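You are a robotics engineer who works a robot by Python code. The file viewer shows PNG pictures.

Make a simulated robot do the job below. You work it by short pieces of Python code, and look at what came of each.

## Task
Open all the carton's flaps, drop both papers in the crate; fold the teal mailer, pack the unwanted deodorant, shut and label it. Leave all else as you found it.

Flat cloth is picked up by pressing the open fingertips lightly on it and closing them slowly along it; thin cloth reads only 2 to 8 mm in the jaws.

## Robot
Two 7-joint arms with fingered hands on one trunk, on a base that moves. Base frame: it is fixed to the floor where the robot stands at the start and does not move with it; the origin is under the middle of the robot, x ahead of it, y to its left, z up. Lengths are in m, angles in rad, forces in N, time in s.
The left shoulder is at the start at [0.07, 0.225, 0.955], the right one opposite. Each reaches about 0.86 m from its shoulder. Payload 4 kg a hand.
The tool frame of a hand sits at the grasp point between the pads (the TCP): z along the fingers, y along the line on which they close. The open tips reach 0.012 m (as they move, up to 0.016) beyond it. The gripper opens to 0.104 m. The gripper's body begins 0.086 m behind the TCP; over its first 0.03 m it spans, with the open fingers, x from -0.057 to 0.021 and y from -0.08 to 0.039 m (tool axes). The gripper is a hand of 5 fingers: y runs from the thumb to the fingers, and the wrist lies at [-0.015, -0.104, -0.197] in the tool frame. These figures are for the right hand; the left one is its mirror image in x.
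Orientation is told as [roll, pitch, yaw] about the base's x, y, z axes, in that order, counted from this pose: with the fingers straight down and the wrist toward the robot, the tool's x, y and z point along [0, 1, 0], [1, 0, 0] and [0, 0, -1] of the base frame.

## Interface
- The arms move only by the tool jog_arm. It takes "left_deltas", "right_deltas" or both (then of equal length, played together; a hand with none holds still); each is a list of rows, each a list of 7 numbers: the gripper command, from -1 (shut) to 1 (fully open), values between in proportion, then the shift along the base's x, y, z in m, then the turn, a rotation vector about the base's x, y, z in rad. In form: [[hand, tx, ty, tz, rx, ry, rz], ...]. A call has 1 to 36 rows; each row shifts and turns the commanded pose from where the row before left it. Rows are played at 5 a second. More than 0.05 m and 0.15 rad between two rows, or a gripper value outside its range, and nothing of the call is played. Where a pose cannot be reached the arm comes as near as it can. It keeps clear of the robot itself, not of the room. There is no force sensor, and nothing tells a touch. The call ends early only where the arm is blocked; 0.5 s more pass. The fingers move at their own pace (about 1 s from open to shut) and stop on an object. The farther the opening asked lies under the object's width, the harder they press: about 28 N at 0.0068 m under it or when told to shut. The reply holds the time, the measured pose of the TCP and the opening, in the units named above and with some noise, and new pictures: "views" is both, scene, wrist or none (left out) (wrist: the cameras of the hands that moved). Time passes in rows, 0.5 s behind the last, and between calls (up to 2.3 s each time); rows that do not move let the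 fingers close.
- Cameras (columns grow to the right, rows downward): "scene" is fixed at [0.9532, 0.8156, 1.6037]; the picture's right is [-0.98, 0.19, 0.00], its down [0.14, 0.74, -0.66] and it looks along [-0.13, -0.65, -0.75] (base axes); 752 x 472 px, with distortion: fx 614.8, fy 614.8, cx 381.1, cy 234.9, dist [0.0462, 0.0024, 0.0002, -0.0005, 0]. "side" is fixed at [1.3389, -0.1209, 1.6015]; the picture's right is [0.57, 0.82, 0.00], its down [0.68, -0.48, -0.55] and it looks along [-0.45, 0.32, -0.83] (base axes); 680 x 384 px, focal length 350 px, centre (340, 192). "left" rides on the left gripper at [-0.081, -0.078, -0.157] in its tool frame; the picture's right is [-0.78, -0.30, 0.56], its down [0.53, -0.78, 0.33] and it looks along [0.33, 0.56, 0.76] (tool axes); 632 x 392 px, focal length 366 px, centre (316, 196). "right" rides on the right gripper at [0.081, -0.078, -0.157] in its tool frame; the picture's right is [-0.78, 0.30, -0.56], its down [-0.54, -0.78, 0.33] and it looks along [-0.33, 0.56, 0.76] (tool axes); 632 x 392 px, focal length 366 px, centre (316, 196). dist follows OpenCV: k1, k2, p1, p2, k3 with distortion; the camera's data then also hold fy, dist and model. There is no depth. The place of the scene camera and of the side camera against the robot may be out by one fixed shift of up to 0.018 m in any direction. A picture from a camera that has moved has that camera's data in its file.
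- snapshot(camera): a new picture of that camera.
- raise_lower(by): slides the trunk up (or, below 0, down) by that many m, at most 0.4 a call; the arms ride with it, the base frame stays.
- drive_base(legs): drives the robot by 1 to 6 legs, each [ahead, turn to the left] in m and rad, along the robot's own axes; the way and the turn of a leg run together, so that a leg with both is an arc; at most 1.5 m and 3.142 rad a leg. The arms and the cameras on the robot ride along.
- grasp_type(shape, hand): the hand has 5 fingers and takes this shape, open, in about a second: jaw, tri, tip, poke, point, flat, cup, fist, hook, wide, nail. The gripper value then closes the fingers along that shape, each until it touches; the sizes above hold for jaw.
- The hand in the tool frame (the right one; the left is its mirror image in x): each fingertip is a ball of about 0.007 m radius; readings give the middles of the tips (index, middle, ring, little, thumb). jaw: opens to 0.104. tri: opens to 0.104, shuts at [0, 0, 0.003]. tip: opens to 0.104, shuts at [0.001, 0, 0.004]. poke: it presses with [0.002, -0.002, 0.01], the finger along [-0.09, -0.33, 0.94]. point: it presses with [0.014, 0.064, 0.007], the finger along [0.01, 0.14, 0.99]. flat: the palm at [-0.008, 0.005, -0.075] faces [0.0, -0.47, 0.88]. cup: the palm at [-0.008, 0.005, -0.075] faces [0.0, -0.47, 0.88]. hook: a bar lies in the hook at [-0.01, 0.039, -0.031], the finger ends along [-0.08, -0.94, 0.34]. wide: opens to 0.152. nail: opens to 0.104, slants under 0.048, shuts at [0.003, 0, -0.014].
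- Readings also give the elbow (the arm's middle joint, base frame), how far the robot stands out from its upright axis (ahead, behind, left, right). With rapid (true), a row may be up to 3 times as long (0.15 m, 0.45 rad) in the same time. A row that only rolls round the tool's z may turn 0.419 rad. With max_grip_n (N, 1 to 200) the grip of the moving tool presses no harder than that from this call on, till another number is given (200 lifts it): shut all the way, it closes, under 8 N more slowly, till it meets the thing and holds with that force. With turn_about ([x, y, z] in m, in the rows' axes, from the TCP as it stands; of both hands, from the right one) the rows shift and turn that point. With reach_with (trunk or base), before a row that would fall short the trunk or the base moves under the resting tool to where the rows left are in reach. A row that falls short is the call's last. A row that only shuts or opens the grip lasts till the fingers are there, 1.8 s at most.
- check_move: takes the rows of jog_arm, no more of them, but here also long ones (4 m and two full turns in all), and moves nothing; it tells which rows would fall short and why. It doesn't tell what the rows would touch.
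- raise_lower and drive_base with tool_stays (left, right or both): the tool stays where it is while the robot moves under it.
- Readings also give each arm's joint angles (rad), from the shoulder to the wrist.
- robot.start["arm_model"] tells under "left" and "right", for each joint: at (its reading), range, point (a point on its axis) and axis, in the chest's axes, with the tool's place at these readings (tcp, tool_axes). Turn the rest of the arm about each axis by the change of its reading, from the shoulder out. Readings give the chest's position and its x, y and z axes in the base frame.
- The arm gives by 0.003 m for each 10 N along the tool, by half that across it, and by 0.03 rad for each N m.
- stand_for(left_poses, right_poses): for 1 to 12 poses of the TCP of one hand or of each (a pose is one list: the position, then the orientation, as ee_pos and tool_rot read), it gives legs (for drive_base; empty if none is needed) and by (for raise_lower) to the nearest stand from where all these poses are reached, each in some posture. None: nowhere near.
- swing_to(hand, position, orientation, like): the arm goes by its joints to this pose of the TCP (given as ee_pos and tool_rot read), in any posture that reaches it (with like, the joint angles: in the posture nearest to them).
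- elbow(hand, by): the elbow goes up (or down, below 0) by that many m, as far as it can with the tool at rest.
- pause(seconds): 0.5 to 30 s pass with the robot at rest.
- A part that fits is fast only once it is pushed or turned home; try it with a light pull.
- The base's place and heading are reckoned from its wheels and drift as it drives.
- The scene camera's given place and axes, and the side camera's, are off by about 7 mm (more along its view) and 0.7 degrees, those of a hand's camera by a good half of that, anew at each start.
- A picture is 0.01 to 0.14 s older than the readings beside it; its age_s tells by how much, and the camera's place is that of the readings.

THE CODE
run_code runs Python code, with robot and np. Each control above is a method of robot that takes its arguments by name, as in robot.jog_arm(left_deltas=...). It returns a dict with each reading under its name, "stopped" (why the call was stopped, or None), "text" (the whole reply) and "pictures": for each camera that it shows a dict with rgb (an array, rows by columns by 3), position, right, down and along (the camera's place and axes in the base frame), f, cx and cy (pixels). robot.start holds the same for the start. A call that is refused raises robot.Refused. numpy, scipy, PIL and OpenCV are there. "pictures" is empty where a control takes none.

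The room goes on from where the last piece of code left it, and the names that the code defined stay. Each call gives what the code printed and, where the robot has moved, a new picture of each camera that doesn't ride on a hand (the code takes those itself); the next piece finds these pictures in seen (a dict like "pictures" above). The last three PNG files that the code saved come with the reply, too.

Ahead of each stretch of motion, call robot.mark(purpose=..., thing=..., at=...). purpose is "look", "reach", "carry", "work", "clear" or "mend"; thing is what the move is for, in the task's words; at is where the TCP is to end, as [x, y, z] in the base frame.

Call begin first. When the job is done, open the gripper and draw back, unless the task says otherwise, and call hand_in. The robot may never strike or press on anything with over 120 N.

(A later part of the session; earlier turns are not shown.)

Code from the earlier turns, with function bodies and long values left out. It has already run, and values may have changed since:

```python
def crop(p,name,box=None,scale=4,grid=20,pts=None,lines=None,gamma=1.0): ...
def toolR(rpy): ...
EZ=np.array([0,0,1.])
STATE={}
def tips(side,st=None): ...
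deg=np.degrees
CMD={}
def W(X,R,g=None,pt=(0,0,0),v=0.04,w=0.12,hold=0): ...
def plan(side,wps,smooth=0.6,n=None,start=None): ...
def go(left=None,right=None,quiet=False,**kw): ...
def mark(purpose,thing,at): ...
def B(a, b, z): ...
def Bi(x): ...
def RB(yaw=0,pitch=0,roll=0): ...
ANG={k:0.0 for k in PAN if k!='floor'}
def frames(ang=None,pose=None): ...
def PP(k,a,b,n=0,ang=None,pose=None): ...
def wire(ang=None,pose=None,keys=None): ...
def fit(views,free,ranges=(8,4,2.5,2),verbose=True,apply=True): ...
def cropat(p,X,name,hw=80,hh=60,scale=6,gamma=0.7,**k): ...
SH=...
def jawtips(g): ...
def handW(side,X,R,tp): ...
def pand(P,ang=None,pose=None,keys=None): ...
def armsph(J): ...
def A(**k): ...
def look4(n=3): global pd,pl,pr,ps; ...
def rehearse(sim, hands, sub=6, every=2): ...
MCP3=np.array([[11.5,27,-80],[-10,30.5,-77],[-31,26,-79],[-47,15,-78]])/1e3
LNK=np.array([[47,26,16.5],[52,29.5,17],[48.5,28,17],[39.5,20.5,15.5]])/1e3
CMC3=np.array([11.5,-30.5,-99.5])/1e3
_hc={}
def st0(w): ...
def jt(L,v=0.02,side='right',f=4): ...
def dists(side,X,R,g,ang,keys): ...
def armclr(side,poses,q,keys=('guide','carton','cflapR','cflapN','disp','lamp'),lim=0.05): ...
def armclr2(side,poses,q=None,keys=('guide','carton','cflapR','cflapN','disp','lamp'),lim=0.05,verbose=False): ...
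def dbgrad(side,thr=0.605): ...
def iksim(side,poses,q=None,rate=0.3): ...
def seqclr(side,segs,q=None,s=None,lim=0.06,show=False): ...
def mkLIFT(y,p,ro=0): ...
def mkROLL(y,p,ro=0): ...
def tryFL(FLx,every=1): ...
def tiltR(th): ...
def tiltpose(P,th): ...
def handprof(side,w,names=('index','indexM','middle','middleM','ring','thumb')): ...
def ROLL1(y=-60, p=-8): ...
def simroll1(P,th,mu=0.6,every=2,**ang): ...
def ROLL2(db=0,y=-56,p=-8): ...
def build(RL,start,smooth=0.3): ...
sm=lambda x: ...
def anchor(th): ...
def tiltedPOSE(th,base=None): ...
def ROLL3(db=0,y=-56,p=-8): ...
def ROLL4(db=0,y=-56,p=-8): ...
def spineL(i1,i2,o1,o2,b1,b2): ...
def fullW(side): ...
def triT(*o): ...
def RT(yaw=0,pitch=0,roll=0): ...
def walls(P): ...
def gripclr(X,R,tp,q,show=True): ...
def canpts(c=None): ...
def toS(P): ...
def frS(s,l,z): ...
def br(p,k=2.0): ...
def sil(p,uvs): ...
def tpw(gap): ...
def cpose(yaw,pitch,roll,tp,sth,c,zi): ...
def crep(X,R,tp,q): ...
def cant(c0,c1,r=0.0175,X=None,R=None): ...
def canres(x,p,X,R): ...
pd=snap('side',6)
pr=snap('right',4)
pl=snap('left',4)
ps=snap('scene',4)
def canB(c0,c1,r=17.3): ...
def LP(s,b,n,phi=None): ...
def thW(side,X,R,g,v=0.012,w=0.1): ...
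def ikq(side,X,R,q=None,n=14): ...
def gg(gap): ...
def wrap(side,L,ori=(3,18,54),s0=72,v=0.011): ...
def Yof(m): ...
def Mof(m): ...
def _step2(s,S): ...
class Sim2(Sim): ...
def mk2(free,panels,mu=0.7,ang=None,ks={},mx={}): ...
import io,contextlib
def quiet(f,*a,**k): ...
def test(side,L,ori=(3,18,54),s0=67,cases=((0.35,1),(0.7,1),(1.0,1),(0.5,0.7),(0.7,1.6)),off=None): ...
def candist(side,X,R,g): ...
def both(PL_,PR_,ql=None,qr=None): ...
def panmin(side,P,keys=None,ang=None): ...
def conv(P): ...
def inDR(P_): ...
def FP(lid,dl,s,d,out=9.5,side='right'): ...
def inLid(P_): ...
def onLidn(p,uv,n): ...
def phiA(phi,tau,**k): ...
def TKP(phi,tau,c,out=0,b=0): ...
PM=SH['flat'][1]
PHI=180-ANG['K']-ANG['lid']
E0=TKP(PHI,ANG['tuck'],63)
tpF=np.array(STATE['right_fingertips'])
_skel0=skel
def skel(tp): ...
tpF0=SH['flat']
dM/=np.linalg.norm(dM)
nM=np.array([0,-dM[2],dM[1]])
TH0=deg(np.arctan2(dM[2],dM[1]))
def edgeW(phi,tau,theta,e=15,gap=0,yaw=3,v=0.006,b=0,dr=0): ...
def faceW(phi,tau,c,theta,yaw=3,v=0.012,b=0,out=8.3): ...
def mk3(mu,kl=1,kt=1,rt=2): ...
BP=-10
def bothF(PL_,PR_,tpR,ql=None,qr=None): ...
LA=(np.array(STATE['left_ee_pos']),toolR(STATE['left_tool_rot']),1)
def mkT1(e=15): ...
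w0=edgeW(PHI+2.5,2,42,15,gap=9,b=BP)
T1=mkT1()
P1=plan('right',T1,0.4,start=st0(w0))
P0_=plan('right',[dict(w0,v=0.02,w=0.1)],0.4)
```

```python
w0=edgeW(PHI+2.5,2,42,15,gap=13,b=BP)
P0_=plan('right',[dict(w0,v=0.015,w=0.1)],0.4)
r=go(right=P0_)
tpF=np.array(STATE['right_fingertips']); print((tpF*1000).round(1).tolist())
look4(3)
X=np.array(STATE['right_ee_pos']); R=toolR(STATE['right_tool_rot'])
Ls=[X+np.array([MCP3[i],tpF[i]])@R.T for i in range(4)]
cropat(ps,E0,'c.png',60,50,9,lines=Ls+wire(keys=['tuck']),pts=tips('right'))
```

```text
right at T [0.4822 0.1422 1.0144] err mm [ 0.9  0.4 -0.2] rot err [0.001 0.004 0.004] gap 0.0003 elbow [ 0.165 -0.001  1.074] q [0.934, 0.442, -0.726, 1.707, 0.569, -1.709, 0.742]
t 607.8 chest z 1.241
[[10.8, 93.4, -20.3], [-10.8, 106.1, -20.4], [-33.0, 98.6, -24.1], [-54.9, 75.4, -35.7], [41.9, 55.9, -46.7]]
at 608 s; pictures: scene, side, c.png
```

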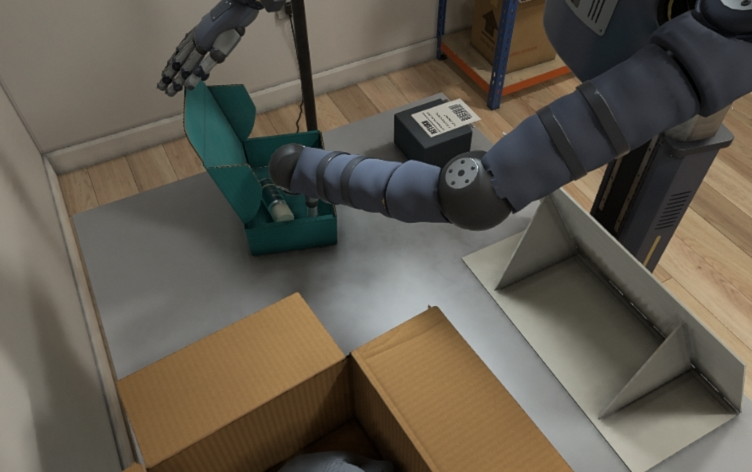

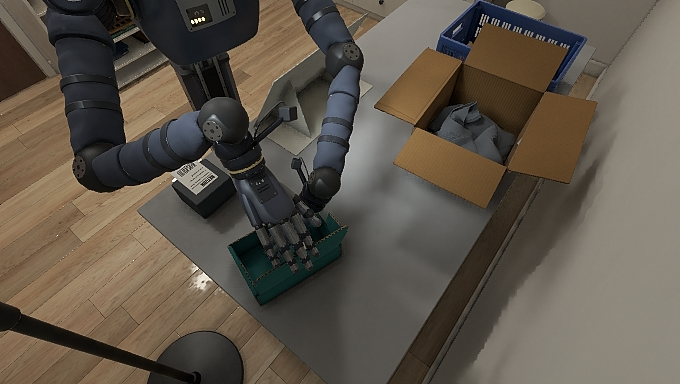

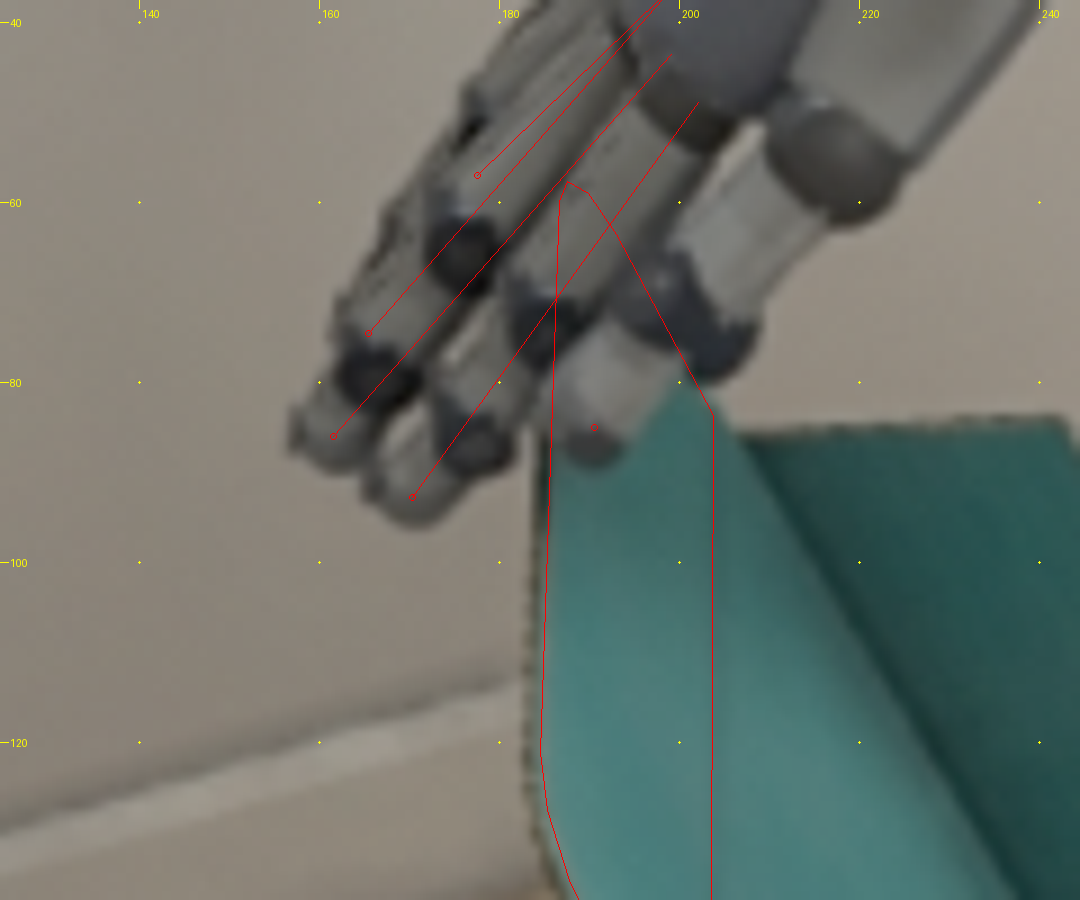

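```python
def edgeW(phi,tau,theta,e=15,gap=0,yaw=2,v=0.006,b=0,roll=4):
    R=RB(yaw,theta-TH0,roll); E=TKP(phi,tau,63,0,b)
    return W(E,R,1,pt=PM-e/1000*dM+(0.0082+gap/1000)*nM,v=v,w=0.08)
def mkT1(e=19,o=4.0):
    return [edgeW(PHI+0.5,2,42,e,3.0+o,b=BP,v=0.007),edgeW(93,3,40,e,2.0+o,b=BP,v=0.009),edgeW(93.5,10,24,e,-2+o,b=BP,v=0.004),edgeW(94.5,26,12,e,-0.5+o,b=BP,v=0.005),edgeW(95,44,8,e,0.5+o,b=BP,v=0.008)]
P1=plan('right',mkT1(),0.4); print(len(P1))
for mu,kl,kt,rt,dz,tp_ in ((0.7,1,1,2,0,tpF),(0.4,1,1.5,0,0,tpF),(0.7,0.7,1.5,0,2.5,tpF),(0.7,0.7,1.5,0,-2.5,tpF),(0.7,0.7,1.5,1,0,tpF0)):
    sim=mk3(mu,kl,kt,rt); PP_=[(X+dz/1000*EZ,R,g) for X,R,g in [tuple(CMD['right'])]+P1]
    res=quiet(rehearse,sim,[('right',PP_,tp_)],every=2); print(mu,kl,kt,rt,dz,[(round(r['lid']),round(r['tuck'])) for r in res])
sim=mk3(0.7); _=rehearse(sim,[('right',[tuple(CMD['right'])]+P1,tpF)],every=2)
```

```text
16
0.7 1 1 2 0 [(-10, 2), (-10, 2), (-10, 2), (-9, 3), (-6, 3), (-3, 3), (-1, 4), (1, 4), (2, 5), (2, 5), (3, 8), (2, 14), (2, 19), (2, 25), (2, 33), (2, 40), (2, 41)]
0.4 1 1.5 0 0 [(-10, 0), (-10, 0), (-10, 0), (-8, 0), (-5, 1), (-3, 1), (0, 1), (2, 1), (3, 2), (4, 2), (5, 2), (5, 7), (4, 15), (3, 24), (3, 32), (3, 39), (3, 41)]
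0.7 0.7 1.5 0 2.5 [(-10, 0), (-10, 0), (-10, 0), (-9, 0), (-6, 0), (-3, 1), (-1, 1), (1, 1), (2, 1), (3, 1), (4, 1), (5, 2), (6, 3), (6, 11), (3, 25), (3, 34), (3, 36)]
0.7 0.7 1.5 0 -2.5 [(-10, 0), (-10, 0), (-9, 0), (-7, 0), (-4, 1), (-2, 1), (1, 1), (3, 1), (4, 1), (4, 3), (3, 11), (2, 20), (1, 25), (2, 30), (2, 38), (2, 44), (2, 45)]
0.7 0.7 1.5 1 0 [(-10, 1), (-10, 1), (-10, 1), (-9, 1), (-7, 1), (-5, 2), (-2, 2), (0, 2), (1, 2), (2, 2), (3, 3), (3, 7), (3, 12), (3, 19), (2, 30), (2, 37), (2, 39)]
0 lid -10 tuck 2 | F [0 0 0] 
2 lid -10 tuck 2 | F [0 0 0] 
4 lid -6 tuck 3 | F [-1  0 -2] tuck/Rindex 2
6 lid -1 tuck 4 | F [0 0 0] tuck/Rindex 0
8 lid 2 tuck 5 | F [ 0  0 -2] tuck/Rindex 2
10 lid 3 tuck 8 | F [-1  0 -8] tuck/RindexM 0, tuck/Rindex 7
12 lid 2 tuck 19 | F [  0  -1 -10] tuck/RindexM 2, tuck/Rindex 5, tuck/Rlittle 4
14 lid 2 tuck 33 | F [ 0  0 -7] tuck/RindexM 1, tuck/Rindex 2, tuck/Rlittle 5
16 lid 2 tuck 41 | F [ 0  0 -6] tuck/RindexM 0, tuck/Rindex 1, tuck/Rlittle 5
rest {'lid': -10, 'tuck': 16}
at 608 s; pictures: none, as the robot has not moved
```

```python
def mkT1(e=17,o=5.0,roll=1):
    return [edgeW(PHI+0.5,2,42,e,3.0+o,b=BP,v=0.007,roll=roll),edgeW(93.5,3,40,e,2.0+o,b=BP,v=0.009,roll=roll),edgeW(94,10,24,e,-2+o,b=BP,v=0.004,roll=roll),edgeW(95,26,13,e,-1+o,b=BP,v=0.005,roll=roll),edgeW(95.5,42,9,e,0+o,b=BP,v=0.008,roll=roll)]
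P1=plan('right',mkT1(),0.4); print(len(P1))
mark('work','teal mailer: tuck flap',P1[-1][0])
r=go(right=P1)
tpN=np.array(STATE['right_fingertips']); print((tpN*1000).round(1).tolist())
look4(3)
ANG.update(lid=1,tuck=38)
a_,p_=fit([ps,pd,pl,pr],['x','y','th','lid','tuck'],apply=False)
cropat(ps,TKP(95,40,30),'c.png',90,75,6,lines=wire(a_,p_,keys=['tuck','lid','DL','DR']),pts=tips('right'))
crop(br(pr,1.2),'a.png',None,2,20,gamma=0.75,lines=wire(a_,p_,keys=['lid','tuck']),pts=tips('right'))
```

```text
16
right at T [0.423  0.1631 0.9582] err mm [1.3 0.1 1.1] rot err [-0.003  0.004 -0.002] gap 0.0003 elbow [ 0.045 -0.033  1.008] q [0.494, 0.653, -0.918, 2.169, -0.197, -1.339, 1.14]
t 611.3 chest z 1.2411
[[11.4, 92.6, -18.7], [-10.2, 106.2, -19.5], [-33.0, 98.6, -24.1], [-54.9, 75.4, -35.7], [41.9, 55.9, -46.7]]
n {'floor': 127, 'F': 87, 'K': 63, 'FL': 9, 'FR': 16, 'KL': 19, 'L1': 59, 'R1': 128, 'R2': 71, 'lid': 48, 'DL': 57, 'DR': 28, 'tuck': 4, 'KR': 5, 'L2': 2} med res 0.47
{'x': 0.961, 'y': -0.0219, 'th': -0.8, 'lid': -5.5, 'tuck': 48.2} centre T [0.4342 0.1597 0.    ]
at 611 s; pictures: scene, side, c.png, a.png
```

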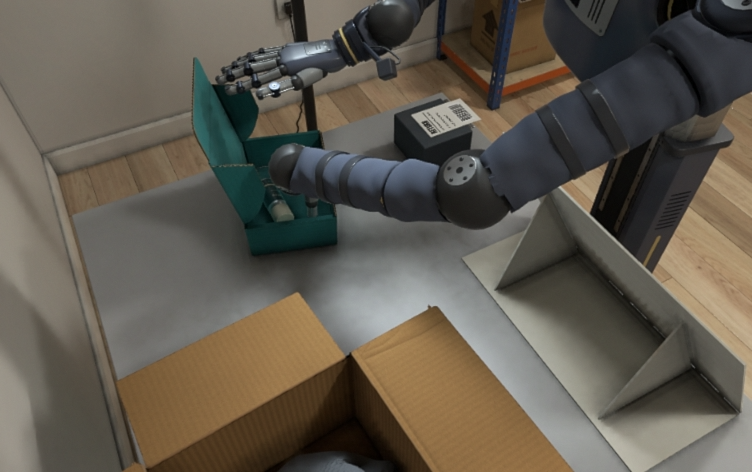

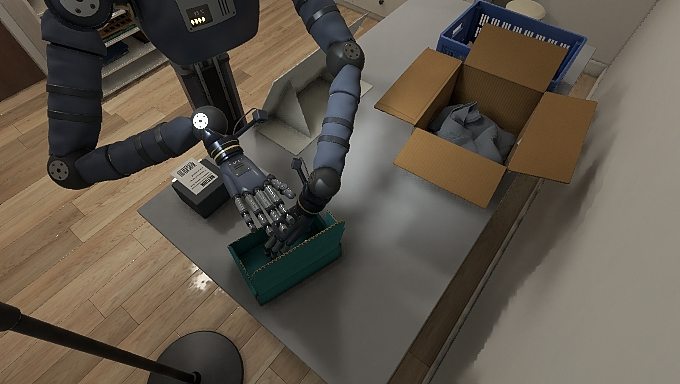

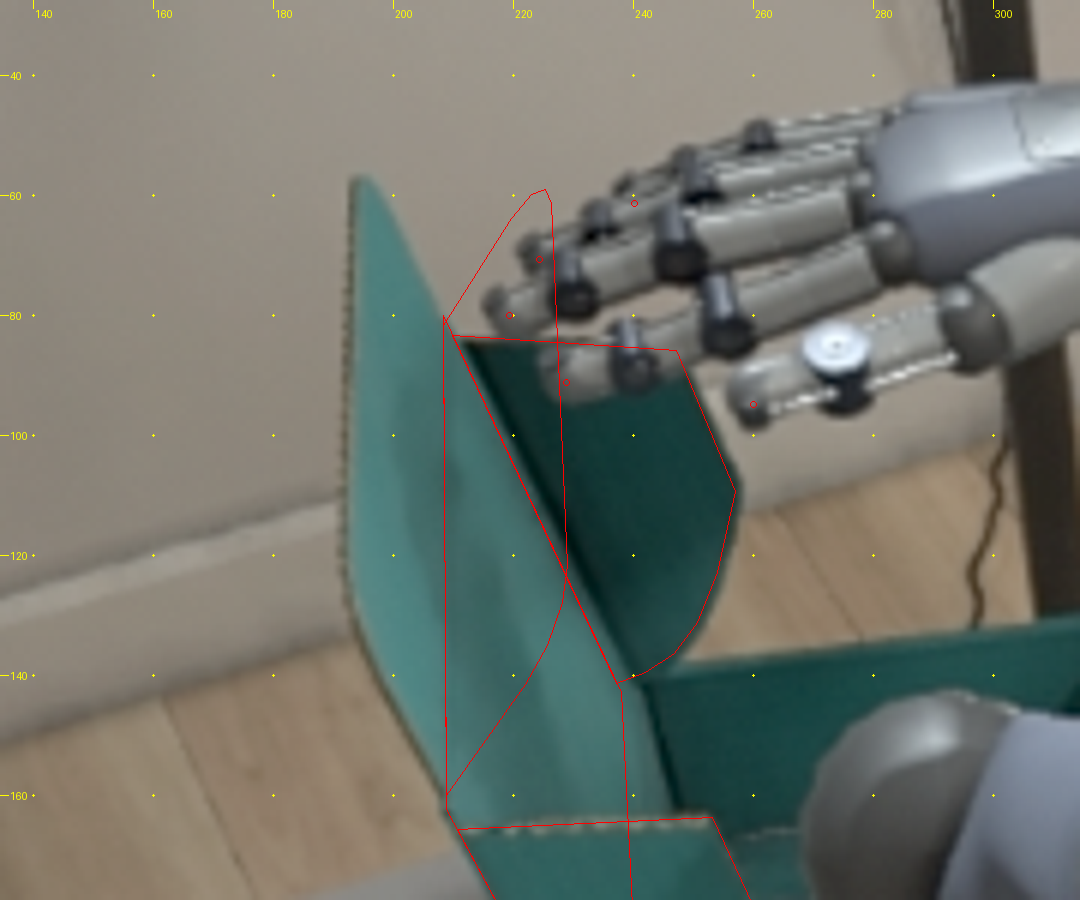

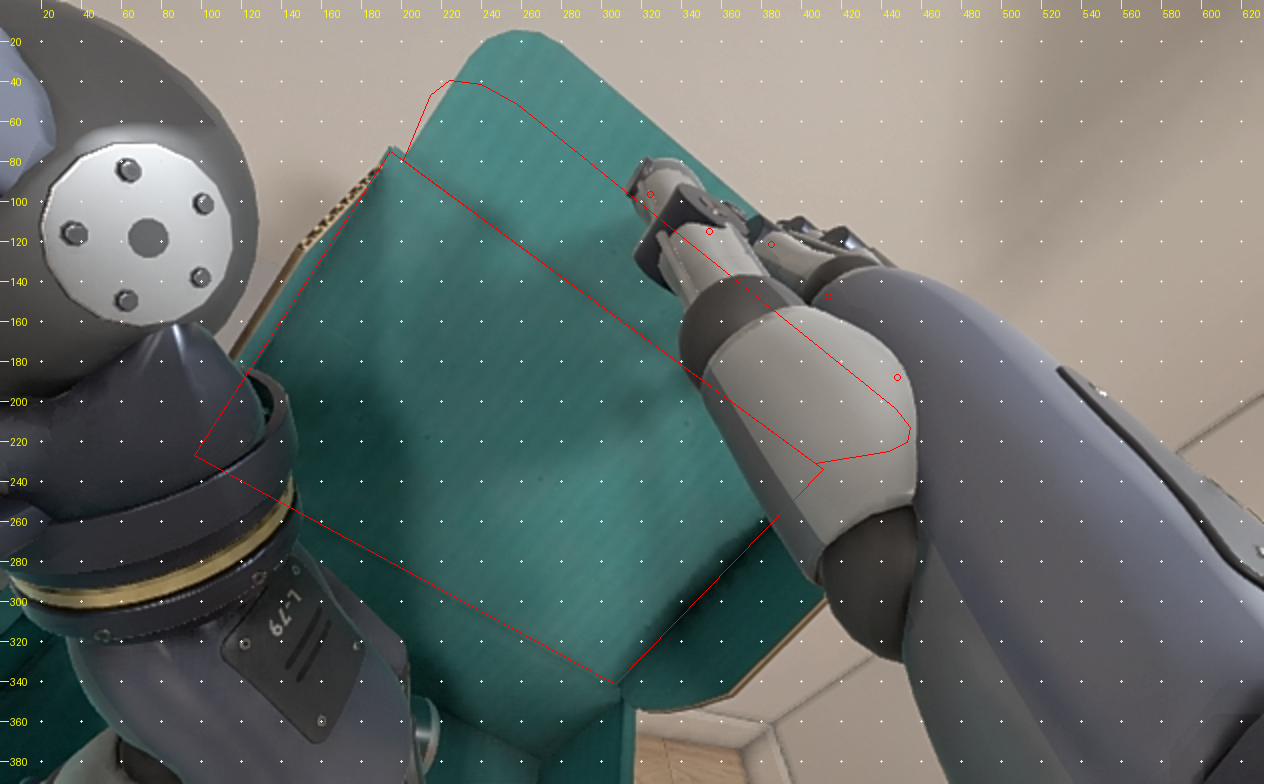

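```python
ANG.update(lid=-5.5,tuck=2.5)
a_,p_=fit([ps,pd,pl,pr],['x','y','th','lid','tuck'],ranges=(4,2.5,2),apply=True)
PHI=180-ANG['K']-ANG['lid']; tau0=ANG['tuck']; E0=TKP(PHI,tau0,63,0,BP); print(PHI,Bi(E0))
Xm=CMD['right'][0]+CMD['right'][1]@PM; print(Bi(Xm))
def midW(a,z,theta,v=0.02,b=BP,yaw=2,roll=1,w=0.12): return W(B(a,b,z),RB(yaw,theta-TH0,roll),1,pt=PM,v=v,w=w)
ea,ez=Bi(E0)[[0,2]]
w=[midW(ea-22,ez+18,20),midW(ea+12,ez+24,34),edgeW(PHI+3,tau0,42,26,gap=11,b=BP,v=0.015,roll=1),edgeW(PHI,tau0,42,26,gap=4.5,b=BP,v=0.006,roll=1),edgeW(PHI-6,tau0+1,40,26,gap=3.5,b=BP,v=0.008,roll=1)]
P=plan('right',w,0.4); print(len(P))
for X,R,g in P:
    S,L=handW('right',X,R,tpN); d=pand(S[:,:3],None,None,['tuck'])['tuck']-S[:,3]; print(round(1000*d.min(),1),L[d.argmin()],end='; ')
mark('mend','teal mailer: tuck flap',P[-1][0])
r=go(right=P)
tpN=np.array(STATE['right_fingertips']); print((tpN*1000).round(1).tolist())
look4(3)
ANG.update(lid=1,tuck=4)
a_,p_=fit([ps,pd,pl,pr],['x','y','th','lid','tuck'],apply=False)
X=np.array(STATE['right_ee_pos']); R=toolR(STATE['right_tool_rot'])
Ee=[((PP('tuck',350,b,0,a_,p_)-X)@R*1000) for b in (-30,-10,12)]
print('edge rel middle tip (x, along, normal)',[(round(e[0]),round((e-1000*tpN[1])@dM,1),round((e-1000*tpN[1])@nM,1)) for e in Ee])
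cropat(ps,TKP(95,4,50),'c.png',60,50,9,lines=wire(a_,p_,keys=['tuck','lid','DL']),pts=tips('right'))
crop(br(pr,1.2),'a.png',None,2,20,gamma=0.75,lines=wire(a_,p_,keys=['lid','tuck']),pts=tips('right'))
```

```text
n {'floor': 127, 'F': 86, 'K': 68, 'FL': 9, 'FR': 18, 'KL': 19, 'L1': 63, 'R1': 130, 'R2': 72, 'lid': 49, 'DL': 69, 'DR': 33, 'tuck': 70, 'KR': 10, 'L2': 6} med res 0.48
{'x': 0.961, 'y': -0.0217, 'th': -0.8, 'lid': -5.5, 'tuck': 1.6} centre T [0.4342 0.1599 0.    ]
99.60819142312299 [111.8048 -10.     274.3834]
[ 72.1285  -8.7524 274.3761]
14
28.9 middle; 21.9 middle; 16.0 middle; 14.9 middle; 11.7 index; 7.6 index; 8.1 indexM; 6.2 indexM; 1.5 indexM; -3.3 index; -7.0 index; -7.2 index; -7.4 middle; -7.5 middle; right at T [0.4425 0.1542 1.0051] err mm [ 0.8 -1.2  0.1] rot err [ 0.002  0.007 -0.001] gap 0.0961 elbow [ 0.14  -0.012  1.058] q [0.846, 0.503, -0.738, 1.904, 0.543, -1.74, 0.86]
t 614.6 chest z 1.2409
[[11.9, 97.8, -27.2], [-10.2, 106.2, -19.5], [-33.0, 98.6, -24.1], [-54.9, 75.4, -35.7], [41.9, 55.9, -46.7]]
n {'floor': 127, 'F': 100, 'K': 68, 'FL': 10, 'FR': 22, 'KL': 19, 'L1': 64, 'R1': 137, 'R2': 79, 'lid': 48, 'DL': 56, 'DR': 42, 'tuck': 48, 'KR': 4, 'L2': 9} med res 0.45
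{'x': 0.9609, 'y': -0.0214, 'th': -0.8, 'lid': -1.1, 'tuck': 1.9} centre T [0.4342 0.1602 0.    ]
edge rel middle tip (x, along, normal) [(-29, np.float64(-22.2), np.float64(8.1)), (-9, np.float64(-21.6), np.float64(8.0)), (13, np.float64(-20.9), np.float64(7.8))]
at 615 s; pictures: scene, side, c.png, a.png
```

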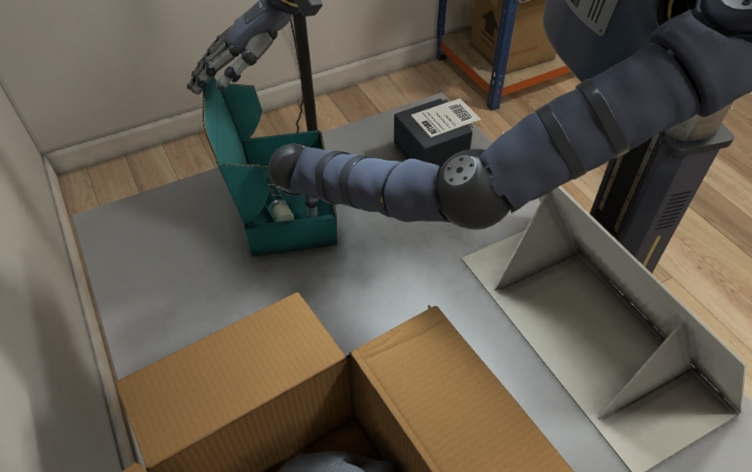

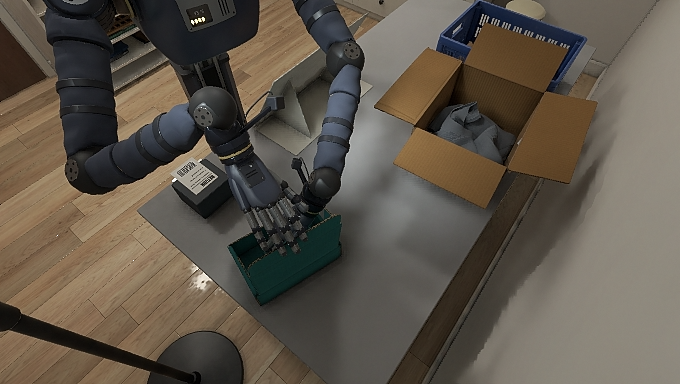

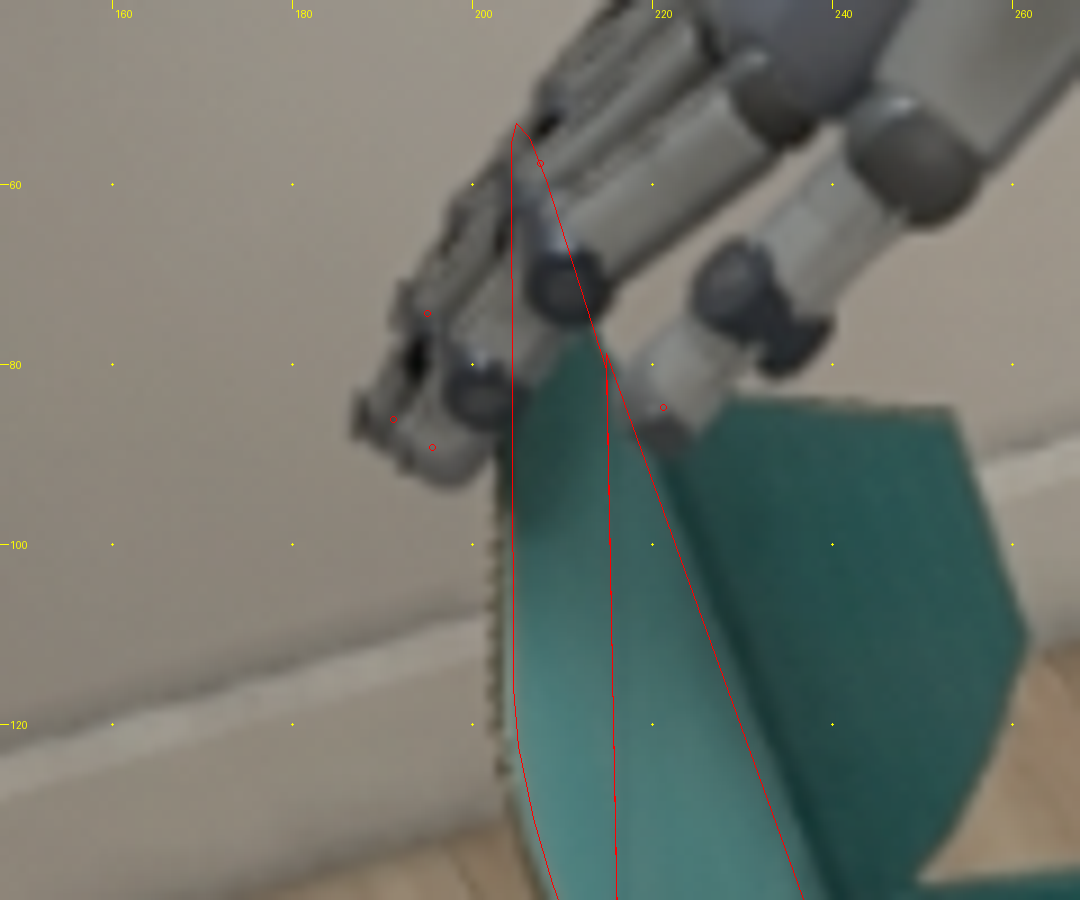

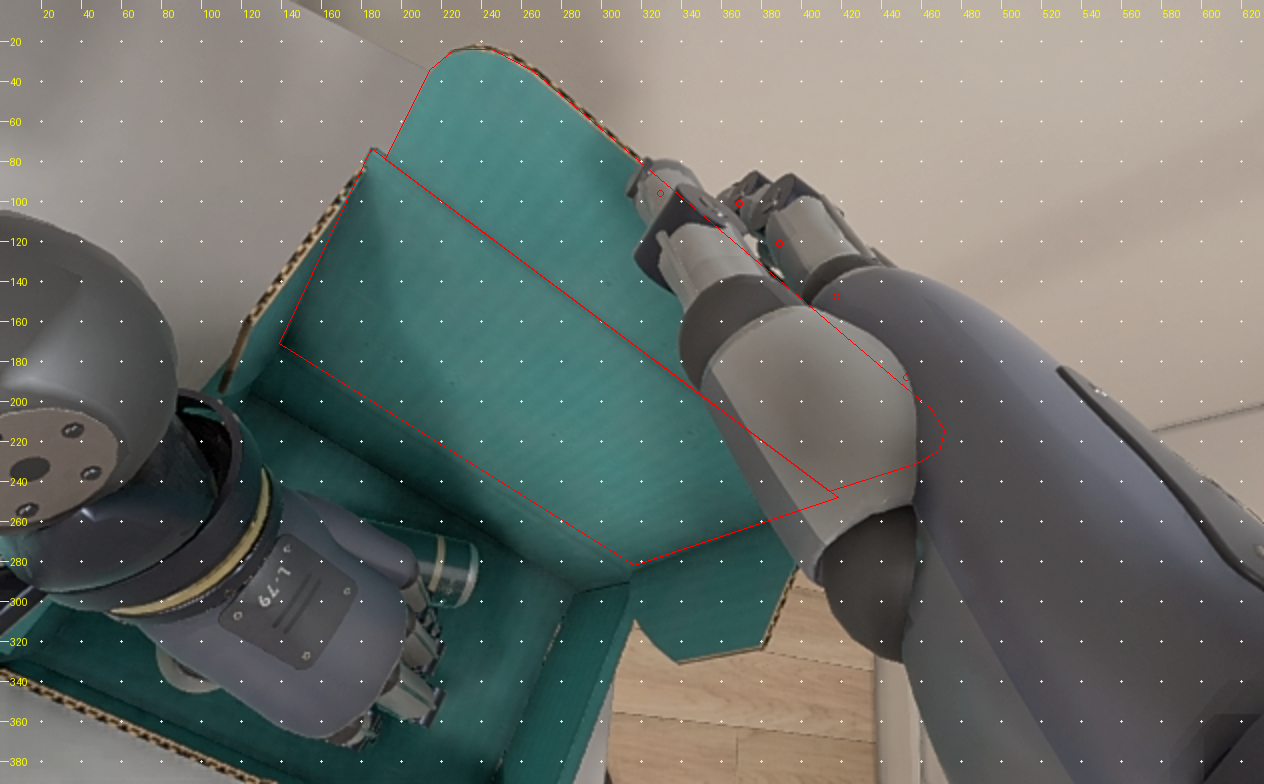

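```python
ANG.update(a_)
tpF=tpN.copy()
w=[edgeW(91.5,3,37,22,-1.5,b=BP,v=0.006,roll=0),edgeW(92,10,25,22,-4.5,b=BP,v=0.004,roll=0),edgeW(93,26,15,22,-4,b=BP,v=0.004,roll=0),edgeW(94,36,12,22,-3,b=BP,v=0.005,roll=0)]
P=plan('right',w,0.4); print(len(P))
mark('work','teal mailer: tuck flap',P[-1][0])
r=go(right=P)
tpN=np.array(STATE['right_fingertips']); print(((tpN-tpF)*1000).round(1).tolist())
look4(3)
def scanfit(views,cands,free=('lid','tuck')):
    best=None; base=dict(ANG)
    for c in cands:
        ANG.update(base); ANG.update(c); buf=io.StringIO()
        with contextlib.redirect_stdout(buf): a,p=fit(views,list(free),apply=False)
        n=eval(buf.getvalue().split('n ',1)[1].split(' med')[0]); sc=sum(n.get(k,0) for k in ('lid','tuck','DL','DR'))
        if best is None or sc>best[0]: best=(sc,a,p,n)
    ANG.update(base); print({k:round(float((best[1] if k in best[1] else best[2])[k]),4 if k in 'xy' else 1) for k in free},best[3]); return best[1],best[2]
a_,p_=scanfit([ps,pd,pl,pr],[dict(lid=0,tuck=35),dict(lid=4,tuck=5),dict(lid=-6,tuck=2),dict(lid=2,tuck=22)])
X=np.array(STATE['right_ee_pos']); R=toolR(STATE['right_tool_rot'])
Ee=[((PP('tuck',350,b,0,a_,p_)-X)@R*1000) for b in (-10,)]
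print('edge rel middle tip (x, along, normal)',[(round(e[0]),round((e-1000*tpN[1])@dM,1),round((e-1000*tpN[1])@nM,1)) for e in Ee])
cropat(ps,TKP(95,30,40),'c.png',70,60,8,lines=wire(a_,p_,keys=['tuck','lid','DL']),pts=tips('right'))
crop(br(pr,1.2),'a.png',None,2,20,gamma=0.75,lines=wire(a_,p_,keys=['lid','tuck']),pts=tips('right'))
```

```text
12
right at T [0.4253 0.1613 0.9622] err mm [1.3 0.3 7.5] rot err [-0.003 -0.022 -0.001] gap 0.0961 elbow [ 0.051 -0.029  1.009] q [0.522, 0.639, -0.911, 2.159, -0.155, -1.372, 1.105]
t 617.5 chest z 1.2427
[[0.6, -1.9, 2.3], [0.0, 0.0, 0.0], [0.4, -0.7, -1.6], [0.0, 0.0, 0.0], [0.0, 0.0, 0.0]]
{'lid': 6.3, 'tuck': 15.7} {'floor': 91, 'F': 51, 'K': 69, 'FL': 10, 'FR': 16, 'KL': 20, 'L1': 59, 'R1': 116, 'R2': 67, 'lid': 67, 'DL': 49, 'DR': 22, 'tuck': 51, 'KR': 9, 'L2': 2}
edge rel middle tip (x, along, normal) [(-11, np.float64(-23.1), np.float64(7.5))]
at 617 s; pictures: scene, side, c.png, a.png
```

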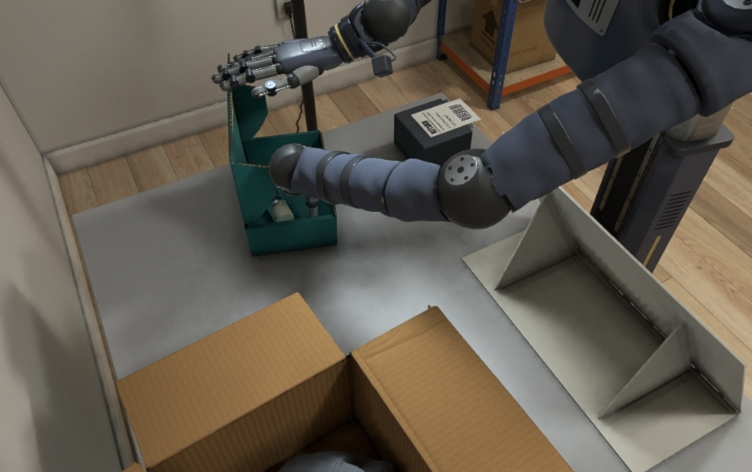

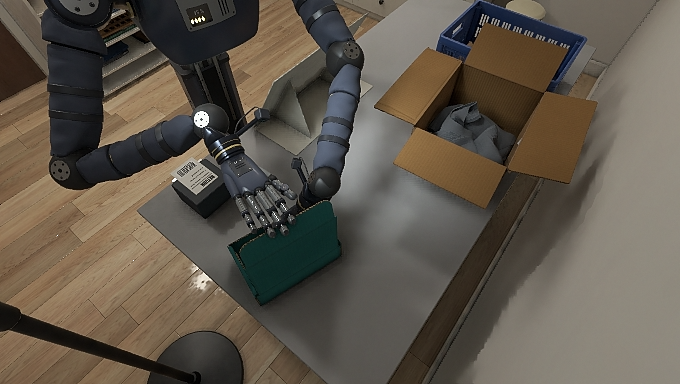

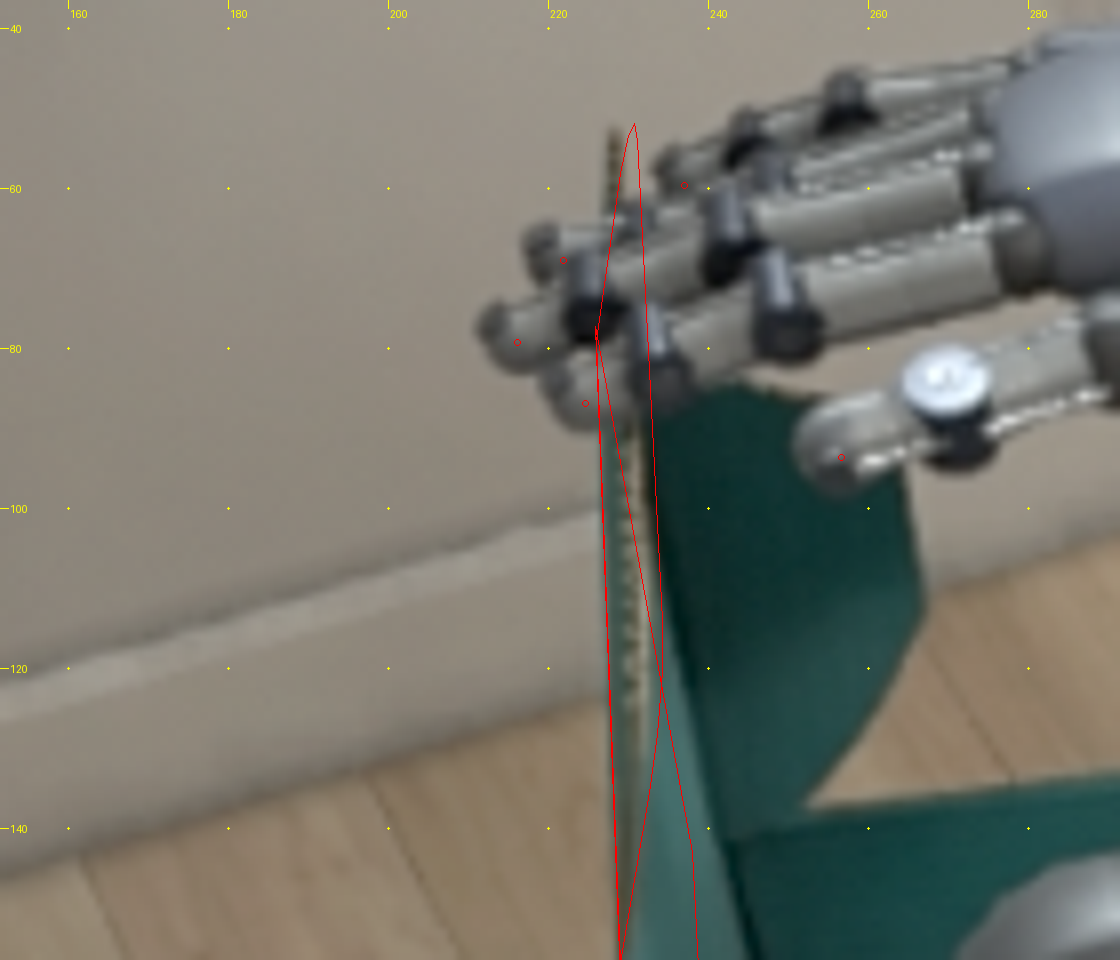

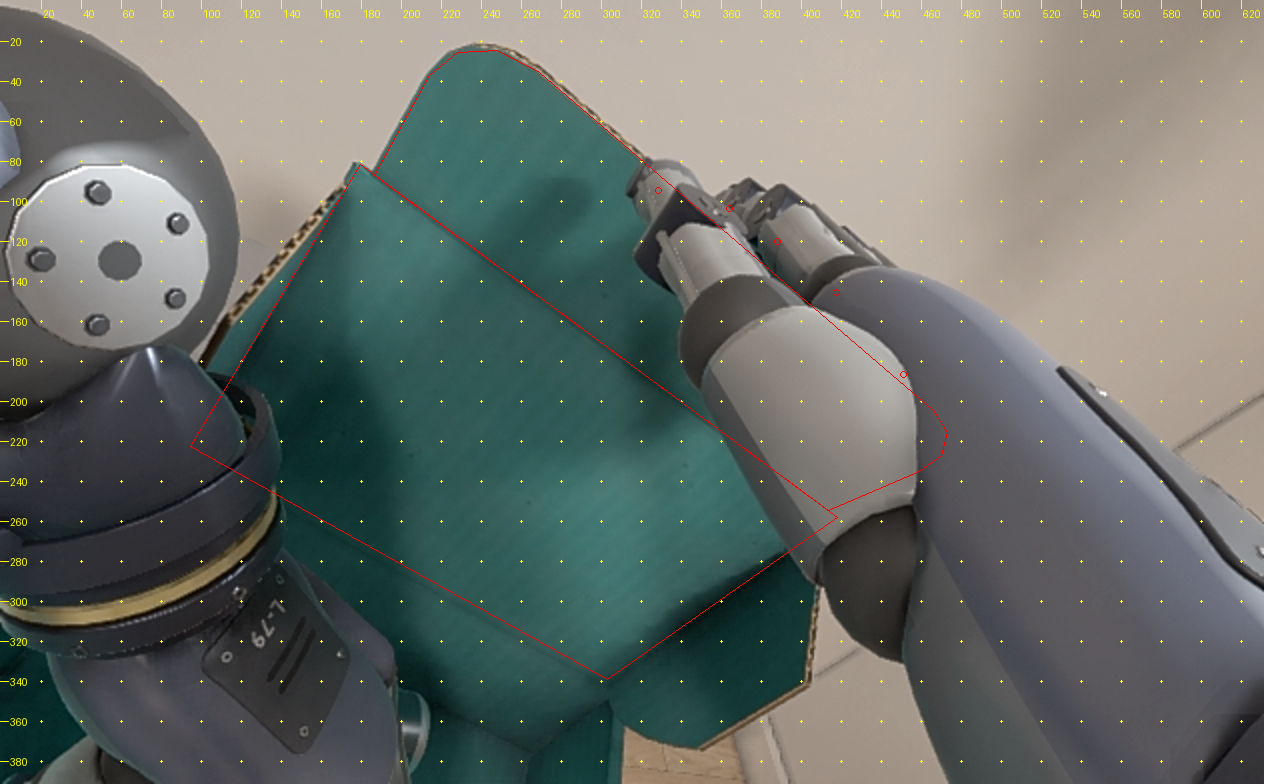

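```python
ANG.update(a_)
def faceW(phi,tau,c,theta,yaw=2,v=0.012,b=BP,out=8.3,roll=0):
    return W(TKP(phi,tau,c,out,b),RB(yaw,theta-TH0,roll),1,pt=PM,v=v,w=0.08)
wA=[edgeW(95,50,10,22.5,-2.5,b=BP,v=0.006,roll=0)]
wB=[edgeW(95,66,9,22.5,-1.5,b=BP,v=0.004,roll=0),faceW(95,84,41,10,v=0.006,out=7),faceW(96,100,39,12,v=0.008,out=6)]
wC=[faceW(86,82,40,16,v=0.014,out=7),faceW(73,70,40,20,v=0.018),faceW(62,67,38.5,23,v=0.012),faceW(52,67,37,25,v=0.012)]
PA=plan('right',wA+wB+wC,0.4); print(len(PA))
sim=mk2(['lid','tuck'],['lid','tuck'],mu=0.7,ks={'tuck':1.3,'lid':0.8},mx={'tuck':15}); sim.rest={**sim.rest,'lid':-10.,'tuck':4.}
res=rehearse(sim,[('right',[tuple(CMD['right'])]+PA,tpF)],every=2)
sL=(CMD['left'][0],CMD['left'][1],1)
WAITL=W(B(5,222,135),RB(-55,8,-4),1,v=0.035)
wL=jt([(-42,89,25,-91,1,-1,0.9,0.015),(-50,92,88,-88,2,-3,0.7,0.03)],side='left')+[W(B(-50,130,120),RB(-75,6,-6),0.8,v=0.035),WAITL]
PLx=plan('left',wL,0.5,start=sL); PLd=[sL]*3+PLx; print(len(PLd))
print(bothF(PLd,PA,tpF)); angs=[A(lid=x['lid'],tuck=x['tuck']) for x in res[1:]]
print(panmin('left',PLd,ang=angs[:len(PLd)]),min(candist('left',*p)[0] for p in PLd)); print(armclr('left',PLx,None,lim=0.08))
```

```text
22
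0 lid 11 tuck -3 | F [5 0 0] tuck/RindexM 13, tuck/Rindex 6, tuck/RmiddleM 6, tuck/Rmiddle 9, tuck/RringM 31, tuck/Rring 18
2 lid 20 tuck -29 | F [  1   2 -23] tuck/RindexM 2, tuck/Rindex 8, tuck/RmiddleM 18, tuck/Rmiddle 25, tuck/RringM 14, tuck/Rring 8
4 lid 25 tuck -42 | F [  1   1 -20] tuck/RindexM 2, tuck/Rindex 8, tuck/RmiddleM 18, tuck/Rmiddle 25, tuck/RringM 15, tuck/Rring 8
6 lid 29 tuck -51 | F [  0   1 -22] tuck/RindexM 2, tuck/Rindex 9, tuck/RmiddleM 18, tuck/Rmiddle 26, tuck/RringM 17, tuck/Rring 9
8 lid 34 tuck -61 | F [  3 -61 -16] tuck/RindexM 3, tuck/Rindex 21, tuck/RmiddleM 22, tuck/Rmiddle 28, tuck/RringM 19, tuck/Rring 19
10 lid 38 tuck -73 | F [  5 -79 -16] tuck/RindexM 4, tuck/Rindex 26, tuck/RmiddleM 26, tuck/Rmiddle 30, tuck/RringM 22, tuck/Rring 23
12 lid 42 tuck -80 | F [  7  -3 -21] tuck/RindexM 37, tuck/Rindex 23, tuck/RmiddleM 12, tuck/Rmiddle 1, tuck/RringM 17, tuck/Rring 34, tuck/Rlittle 34
14 lid 45 tuck -64 | F [ 5  1 -5] tuck/RindexM 35, tuck/Rindex 12, tuck/RmiddleM 12, tuck/RringM 12, tuck/Rring 30, tuck/Rlittle 12
16 lid 49 tuck -43 | F [-5  2  6] tuck/RindexM 40, tuck/Rindex 10, tuck/RmiddleM 11, tuck/RringM 10, tuck/Rring 36, tuck/Rlittle 3
18 lid 55 tuck -66 | F [ 2  0 -9] tuck/Rmiddle 8, tuck/Rring 2
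20 lid 24 tuck -38 | F [0 0 0] 
22 lid 24 tuck -38 | F [0 0 0] 
rest {'lid': 24, 'tuck': -38}
15
([(27, 7, 'wrist', 'thumb'), (32, 6, 'wrist', 'thumb'), (34, 8, 'palm', 'thumb')], array([ 0.21,  0.65, -0.93,  2.37, -0.21, -1.54,  1.11]), np.float64(0.0002))
floor/thumb@0:-8 F/indexP@4:12 FL/thumbM@0:11 L1/thumbM@0:14 L2/thumb@6:9 L3/thumbM@0:8 DL/wrist@3:-32 lid/palm@8:-13 tuck/palm@8:-13 8.8
('guide/arm@0:56 cflapR/thumb@11:52', np.float64(0.0), array([ 1.2753,  0.5441, -1.5746,  1.3818,  1.5347, -0.8905, -0.2337]), np.float64(0.052224546150231956))
at 617 s; pictures: none, as the robot has not moved
```

```python
RA=(np.array(STATE['right_ee_pos'])+0.0012*EZ,toolR(STATE['right_tool_rot']),1)
sim=mk2(['lid','tuck'],['lid','tuck'],mu=0.7,ks={'tuck':1.3,'lid':0.8},mx={'tuck':15}); sim.rest={**sim.rest,'lid':-10.,'tuck':4.}
res=rehearse(sim,[('right',[RA]+PA,tpF)],every=2)
angs=[A(lid=x['lid'],tuck=x['tuck']) for x in res[1:]]
print(panmin('left',PLd,ang=angs[:len(PLd)]))
for i,(X,R,g) in enumerate(PLd): print(i,dists('left',X,R,g,angs[i],['DL','tuck']))
```

```text
0 lid 9 tuck 11 | F [ 1  0 -9] tuck/RmiddleM 1, tuck/RringM 4, tuck/Rring 2, tuck/Rlittle 3
2 lid 0 tuck 48 | F [ 1  0 -8] tuck/RmiddleM 1, tuck/RringM 3, tuck/Rring 2, tuck/Rlittle 4
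4 lid -0 tuck 57 | F [ 1  0 -7] tuck/RmiddleM 0, tuck/RringM 3, tuck/Rring 1, tuck/Rlittle 4
6 lid 0 tuck 63 | F [ 1  0 -7] tuck/RmiddleM 0, tuck/RringM 3, tuck/Rring 1, tuck/Rlittle 4
8 lid 0 tuck 71 | F [ 1 -2 -6] tuck/RringM 3, tuck/Rring 1, tuck/Rlittle 4
10 lid 1 tuck 81 | F [ 2 -2 -6] tuck/RringM 3, tuck/Rring 2, tuck/Rlittle 3
12 lid 0 tuck 96 | F [  1   0 -10] tuck/Rmiddle 9, tuck/Rring 1
14 lid 9 tuck 82 | F [ 2  0 -7] tuck/Rmiddle 7, tuck/Rring 1
16 lid 23 tuck 64 | F [ 1  0 -4] tuck/Rmiddle 4
18 lid 32 tuck 58 | F [ 1  0 -3] tuck/Rmiddle 3
20 lid 41 tuck 57 | F [ 1  0 -2] tuck/Rmiddle 2
22 lid 46 tuck 55 | F [ 1  0 -2] tuck/Rmiddle 2
rest {'lid': 14, 'tuck': 46}
floor/thumb@0:-8 F/indexP@4:12 FL/thumbM@0:11 L1/thumbM@0:14 L2/thumb@6:9 L3/thumbM@0:8 DL/littleP@10:-1
0 {'DL': (np.float64(11.0), 'wrist'), 'tuck': (np.float64(57.1), 'wrist')}
1 {'DL': (np.float64(11.6), 'wrist'), 'tuck': (np.float64(53.2), 'wrist')}
2 {'DL': (np.float64(11.7), 'wrist'), 'tuck': (np.float64(49.1), 'wrist')}
3 {'DL': (np.float64(12.2), 'wrist'), 'tuck': (np.float64(45.1), 'wrist')}
4 {'DL': (np.float64(13.9), 'wrist'), 'tuck': (np.float64(38.4), 'wrist')}
5 {'DL': (np.float64(17.2), 'wrist'), 'tuck': (np.float64(32.6), 'wrist')}
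6 {'DL': (np.float64(23.0), 'wrist'), 'tuck': (np.float64(28.3), 'wrist')}
7 {'DL': (np.float64(22.5), 'palm'), 'tuck': (np.float64(29.8), 'wrist')}
8 {'DL': (np.float64(17.4), 'palm'), 'tuck': (np.float64(27.7), 'palm')}
9 {'DL': (np.float64(7.7), 'palm'), 'tuck': (np.float64(30.4), 'palm')}
10 {'DL': (np.float64(-1.0), 'littleP'), 'tuck': (np.float64(32.8), 'palm')}
11 {'DL': (np.float64(6.1), 'middleP'), 'tuck': (np.float64(40.2), 'middleP')}
12 {'DL': (np.float64(26.8), 'middleP'), 'tuck': (np.float64(51.7), 'middleP')}
13 {'DL': (np.float64(51.4), 'middleP'), 'tuck': (np.float64(70.7), 'indexP')}
14 {'DL': (np.float64(56.2), 'middleP'), 'tuck': (np.float64(75.0), 'indexP')}
at 617 s; pictures: none, as the robot has not moved
```

```python
wB2=[edgeW(95,66,9,22.5,-1.5,b=BP,v=0.004,roll=-2),faceW(95,84,42,10,v=0.005,out=7,roll=-2),faceW(96,100,40,12,v=0.006,out=5,roll=-2)]
PA=plan('right',wA+wB2,0.4); print(len(PA))
wL=jt([(-42,89,25,-91,1,-1,0.9,0.015),(-52,92,88,-88,2,-3,0.7,0.03)],side='left')+[W(B(-68,135,118),RB(-75,6,-6),0.8,v=0.035),W(B(-40,200,130),RB(-62,8,-5),1,v=0.035),WAITL]
PLx=plan('left',wL,0.5,start=sL); PLd=[sL]*2+PLx; print(len(PLd))
print(bothF(PLd,PA,tpF)); print(panmin('left',PLd,ang=A(lid=1,tuck=85)),armclr('left',PLx,None,lim=0.08))
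r=go(left=conv(PLd),right=PA)
tpN=np.array(STATE['right_fingertips']); print(((tpN-tpF)*1000).round(1).tolist())
look4(3)
a_,p_=scanfit([ps,pd,pl,pr],[dict(lid=0,tuck=97),dict(lid=6,tuck=90)],free=('x','y','th','lid','tuck'))
def inTuck(P_,a,p): Rk,ok=frames(a,p)['tuck']; q=(P_-ok)@Rk*1000; return np.c_[q[:,0]-287,q[:,1],-q[:,2]].round(1)
print(inTuck(tips('right'),a_,p_).tolist())
cropat(ps,B(50,0,150),'c.png',100,95,5,lines=wire(a_,p_,keys=['tuck','lid','DL','DR','F']),pts=tips('right'))
crop(br(pl,1.2),'a.png',None,2,20,gamma=0.75,lines=wire(a_,p_,keys=['lid','tuck','DL','L1']),pts=tips('right'))
```

```text
15
15
([(29, 6, 'cam', 'cam'), (30, 7, 'cam', 'cam'), (36, 5, 'wrist', 'thumb')], array([ 0.37,  0.62, -0.93,  2.11, -0.31, -1.31,  1.15]), np.float64(0.0001))
floor/thumb@0:-8 F/indexP@3:12 FL/thumbM@0:11 L1/thumbM@0:14 L2/thumb@5:9 L3/thumbM@0:8 DL/wrist@0:10 tuck/wrist@4:21 ('guide/arm@0:56 cflapR/thumb@12:52', np.float64(0.0), array([ 1.2688,  0.5442, -1.5641,  1.3819,  1.528 , -0.8964, -0.2338]), np.float64(0.052224546150231956))
left at T [0.5055 0.3713 0.8843] err mm [-0.6  1.  -0.7] rot err [-0.003  0.003  0.002] gap 0.1019 elbow [0.355 0.71  1.165] q [1.304, 0.553, -1.618, 1.395, 1.562, -0.864, -0.225]
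right at T [0.4026 0.1677 0.9048] err mm [2.  0.8 2.6] rot err [ 0.    -0.01   0.007] gap 0.0 elbow [ 0.025 -0.023  0.995] q [0.414, 0.642, -0.986, 2.122, -0.309, -1.326, 1.185]
t 621.7 chest z 1.2421
[[-0.2, 2.1, -1.9], [-0.6, 2.7, -1.7], [-0.4, 0.8, -1.9], [0.0, 0.0, 0.0], [0.0, 0.0, 0.0]]
{'x': 0.9606, 'y': -0.0209, 'th': -0.7, 'lid': 0.6, 'tuck': 92.6} {'floor': 129, 'F': 73, 'K': 65, 'FL': 5, 'FR': 20, 'KL': 16, 'L1': 85, 'R1': 113, 'R2': 54, 'lid': 83, 'DL': 58, 'DR': 5, 'tuck': 74, 'KR': 8, 'L2': 6}
[[43.0, 13.0, 9.6], [30.8, -9.3, 7.3], [40.9, -32.1, 8.0], [66.2, -54.3, 6.7], [90.9, 41.9, 4.7]]
at 622 s; pictures: scene, side, c.png, a.png
```

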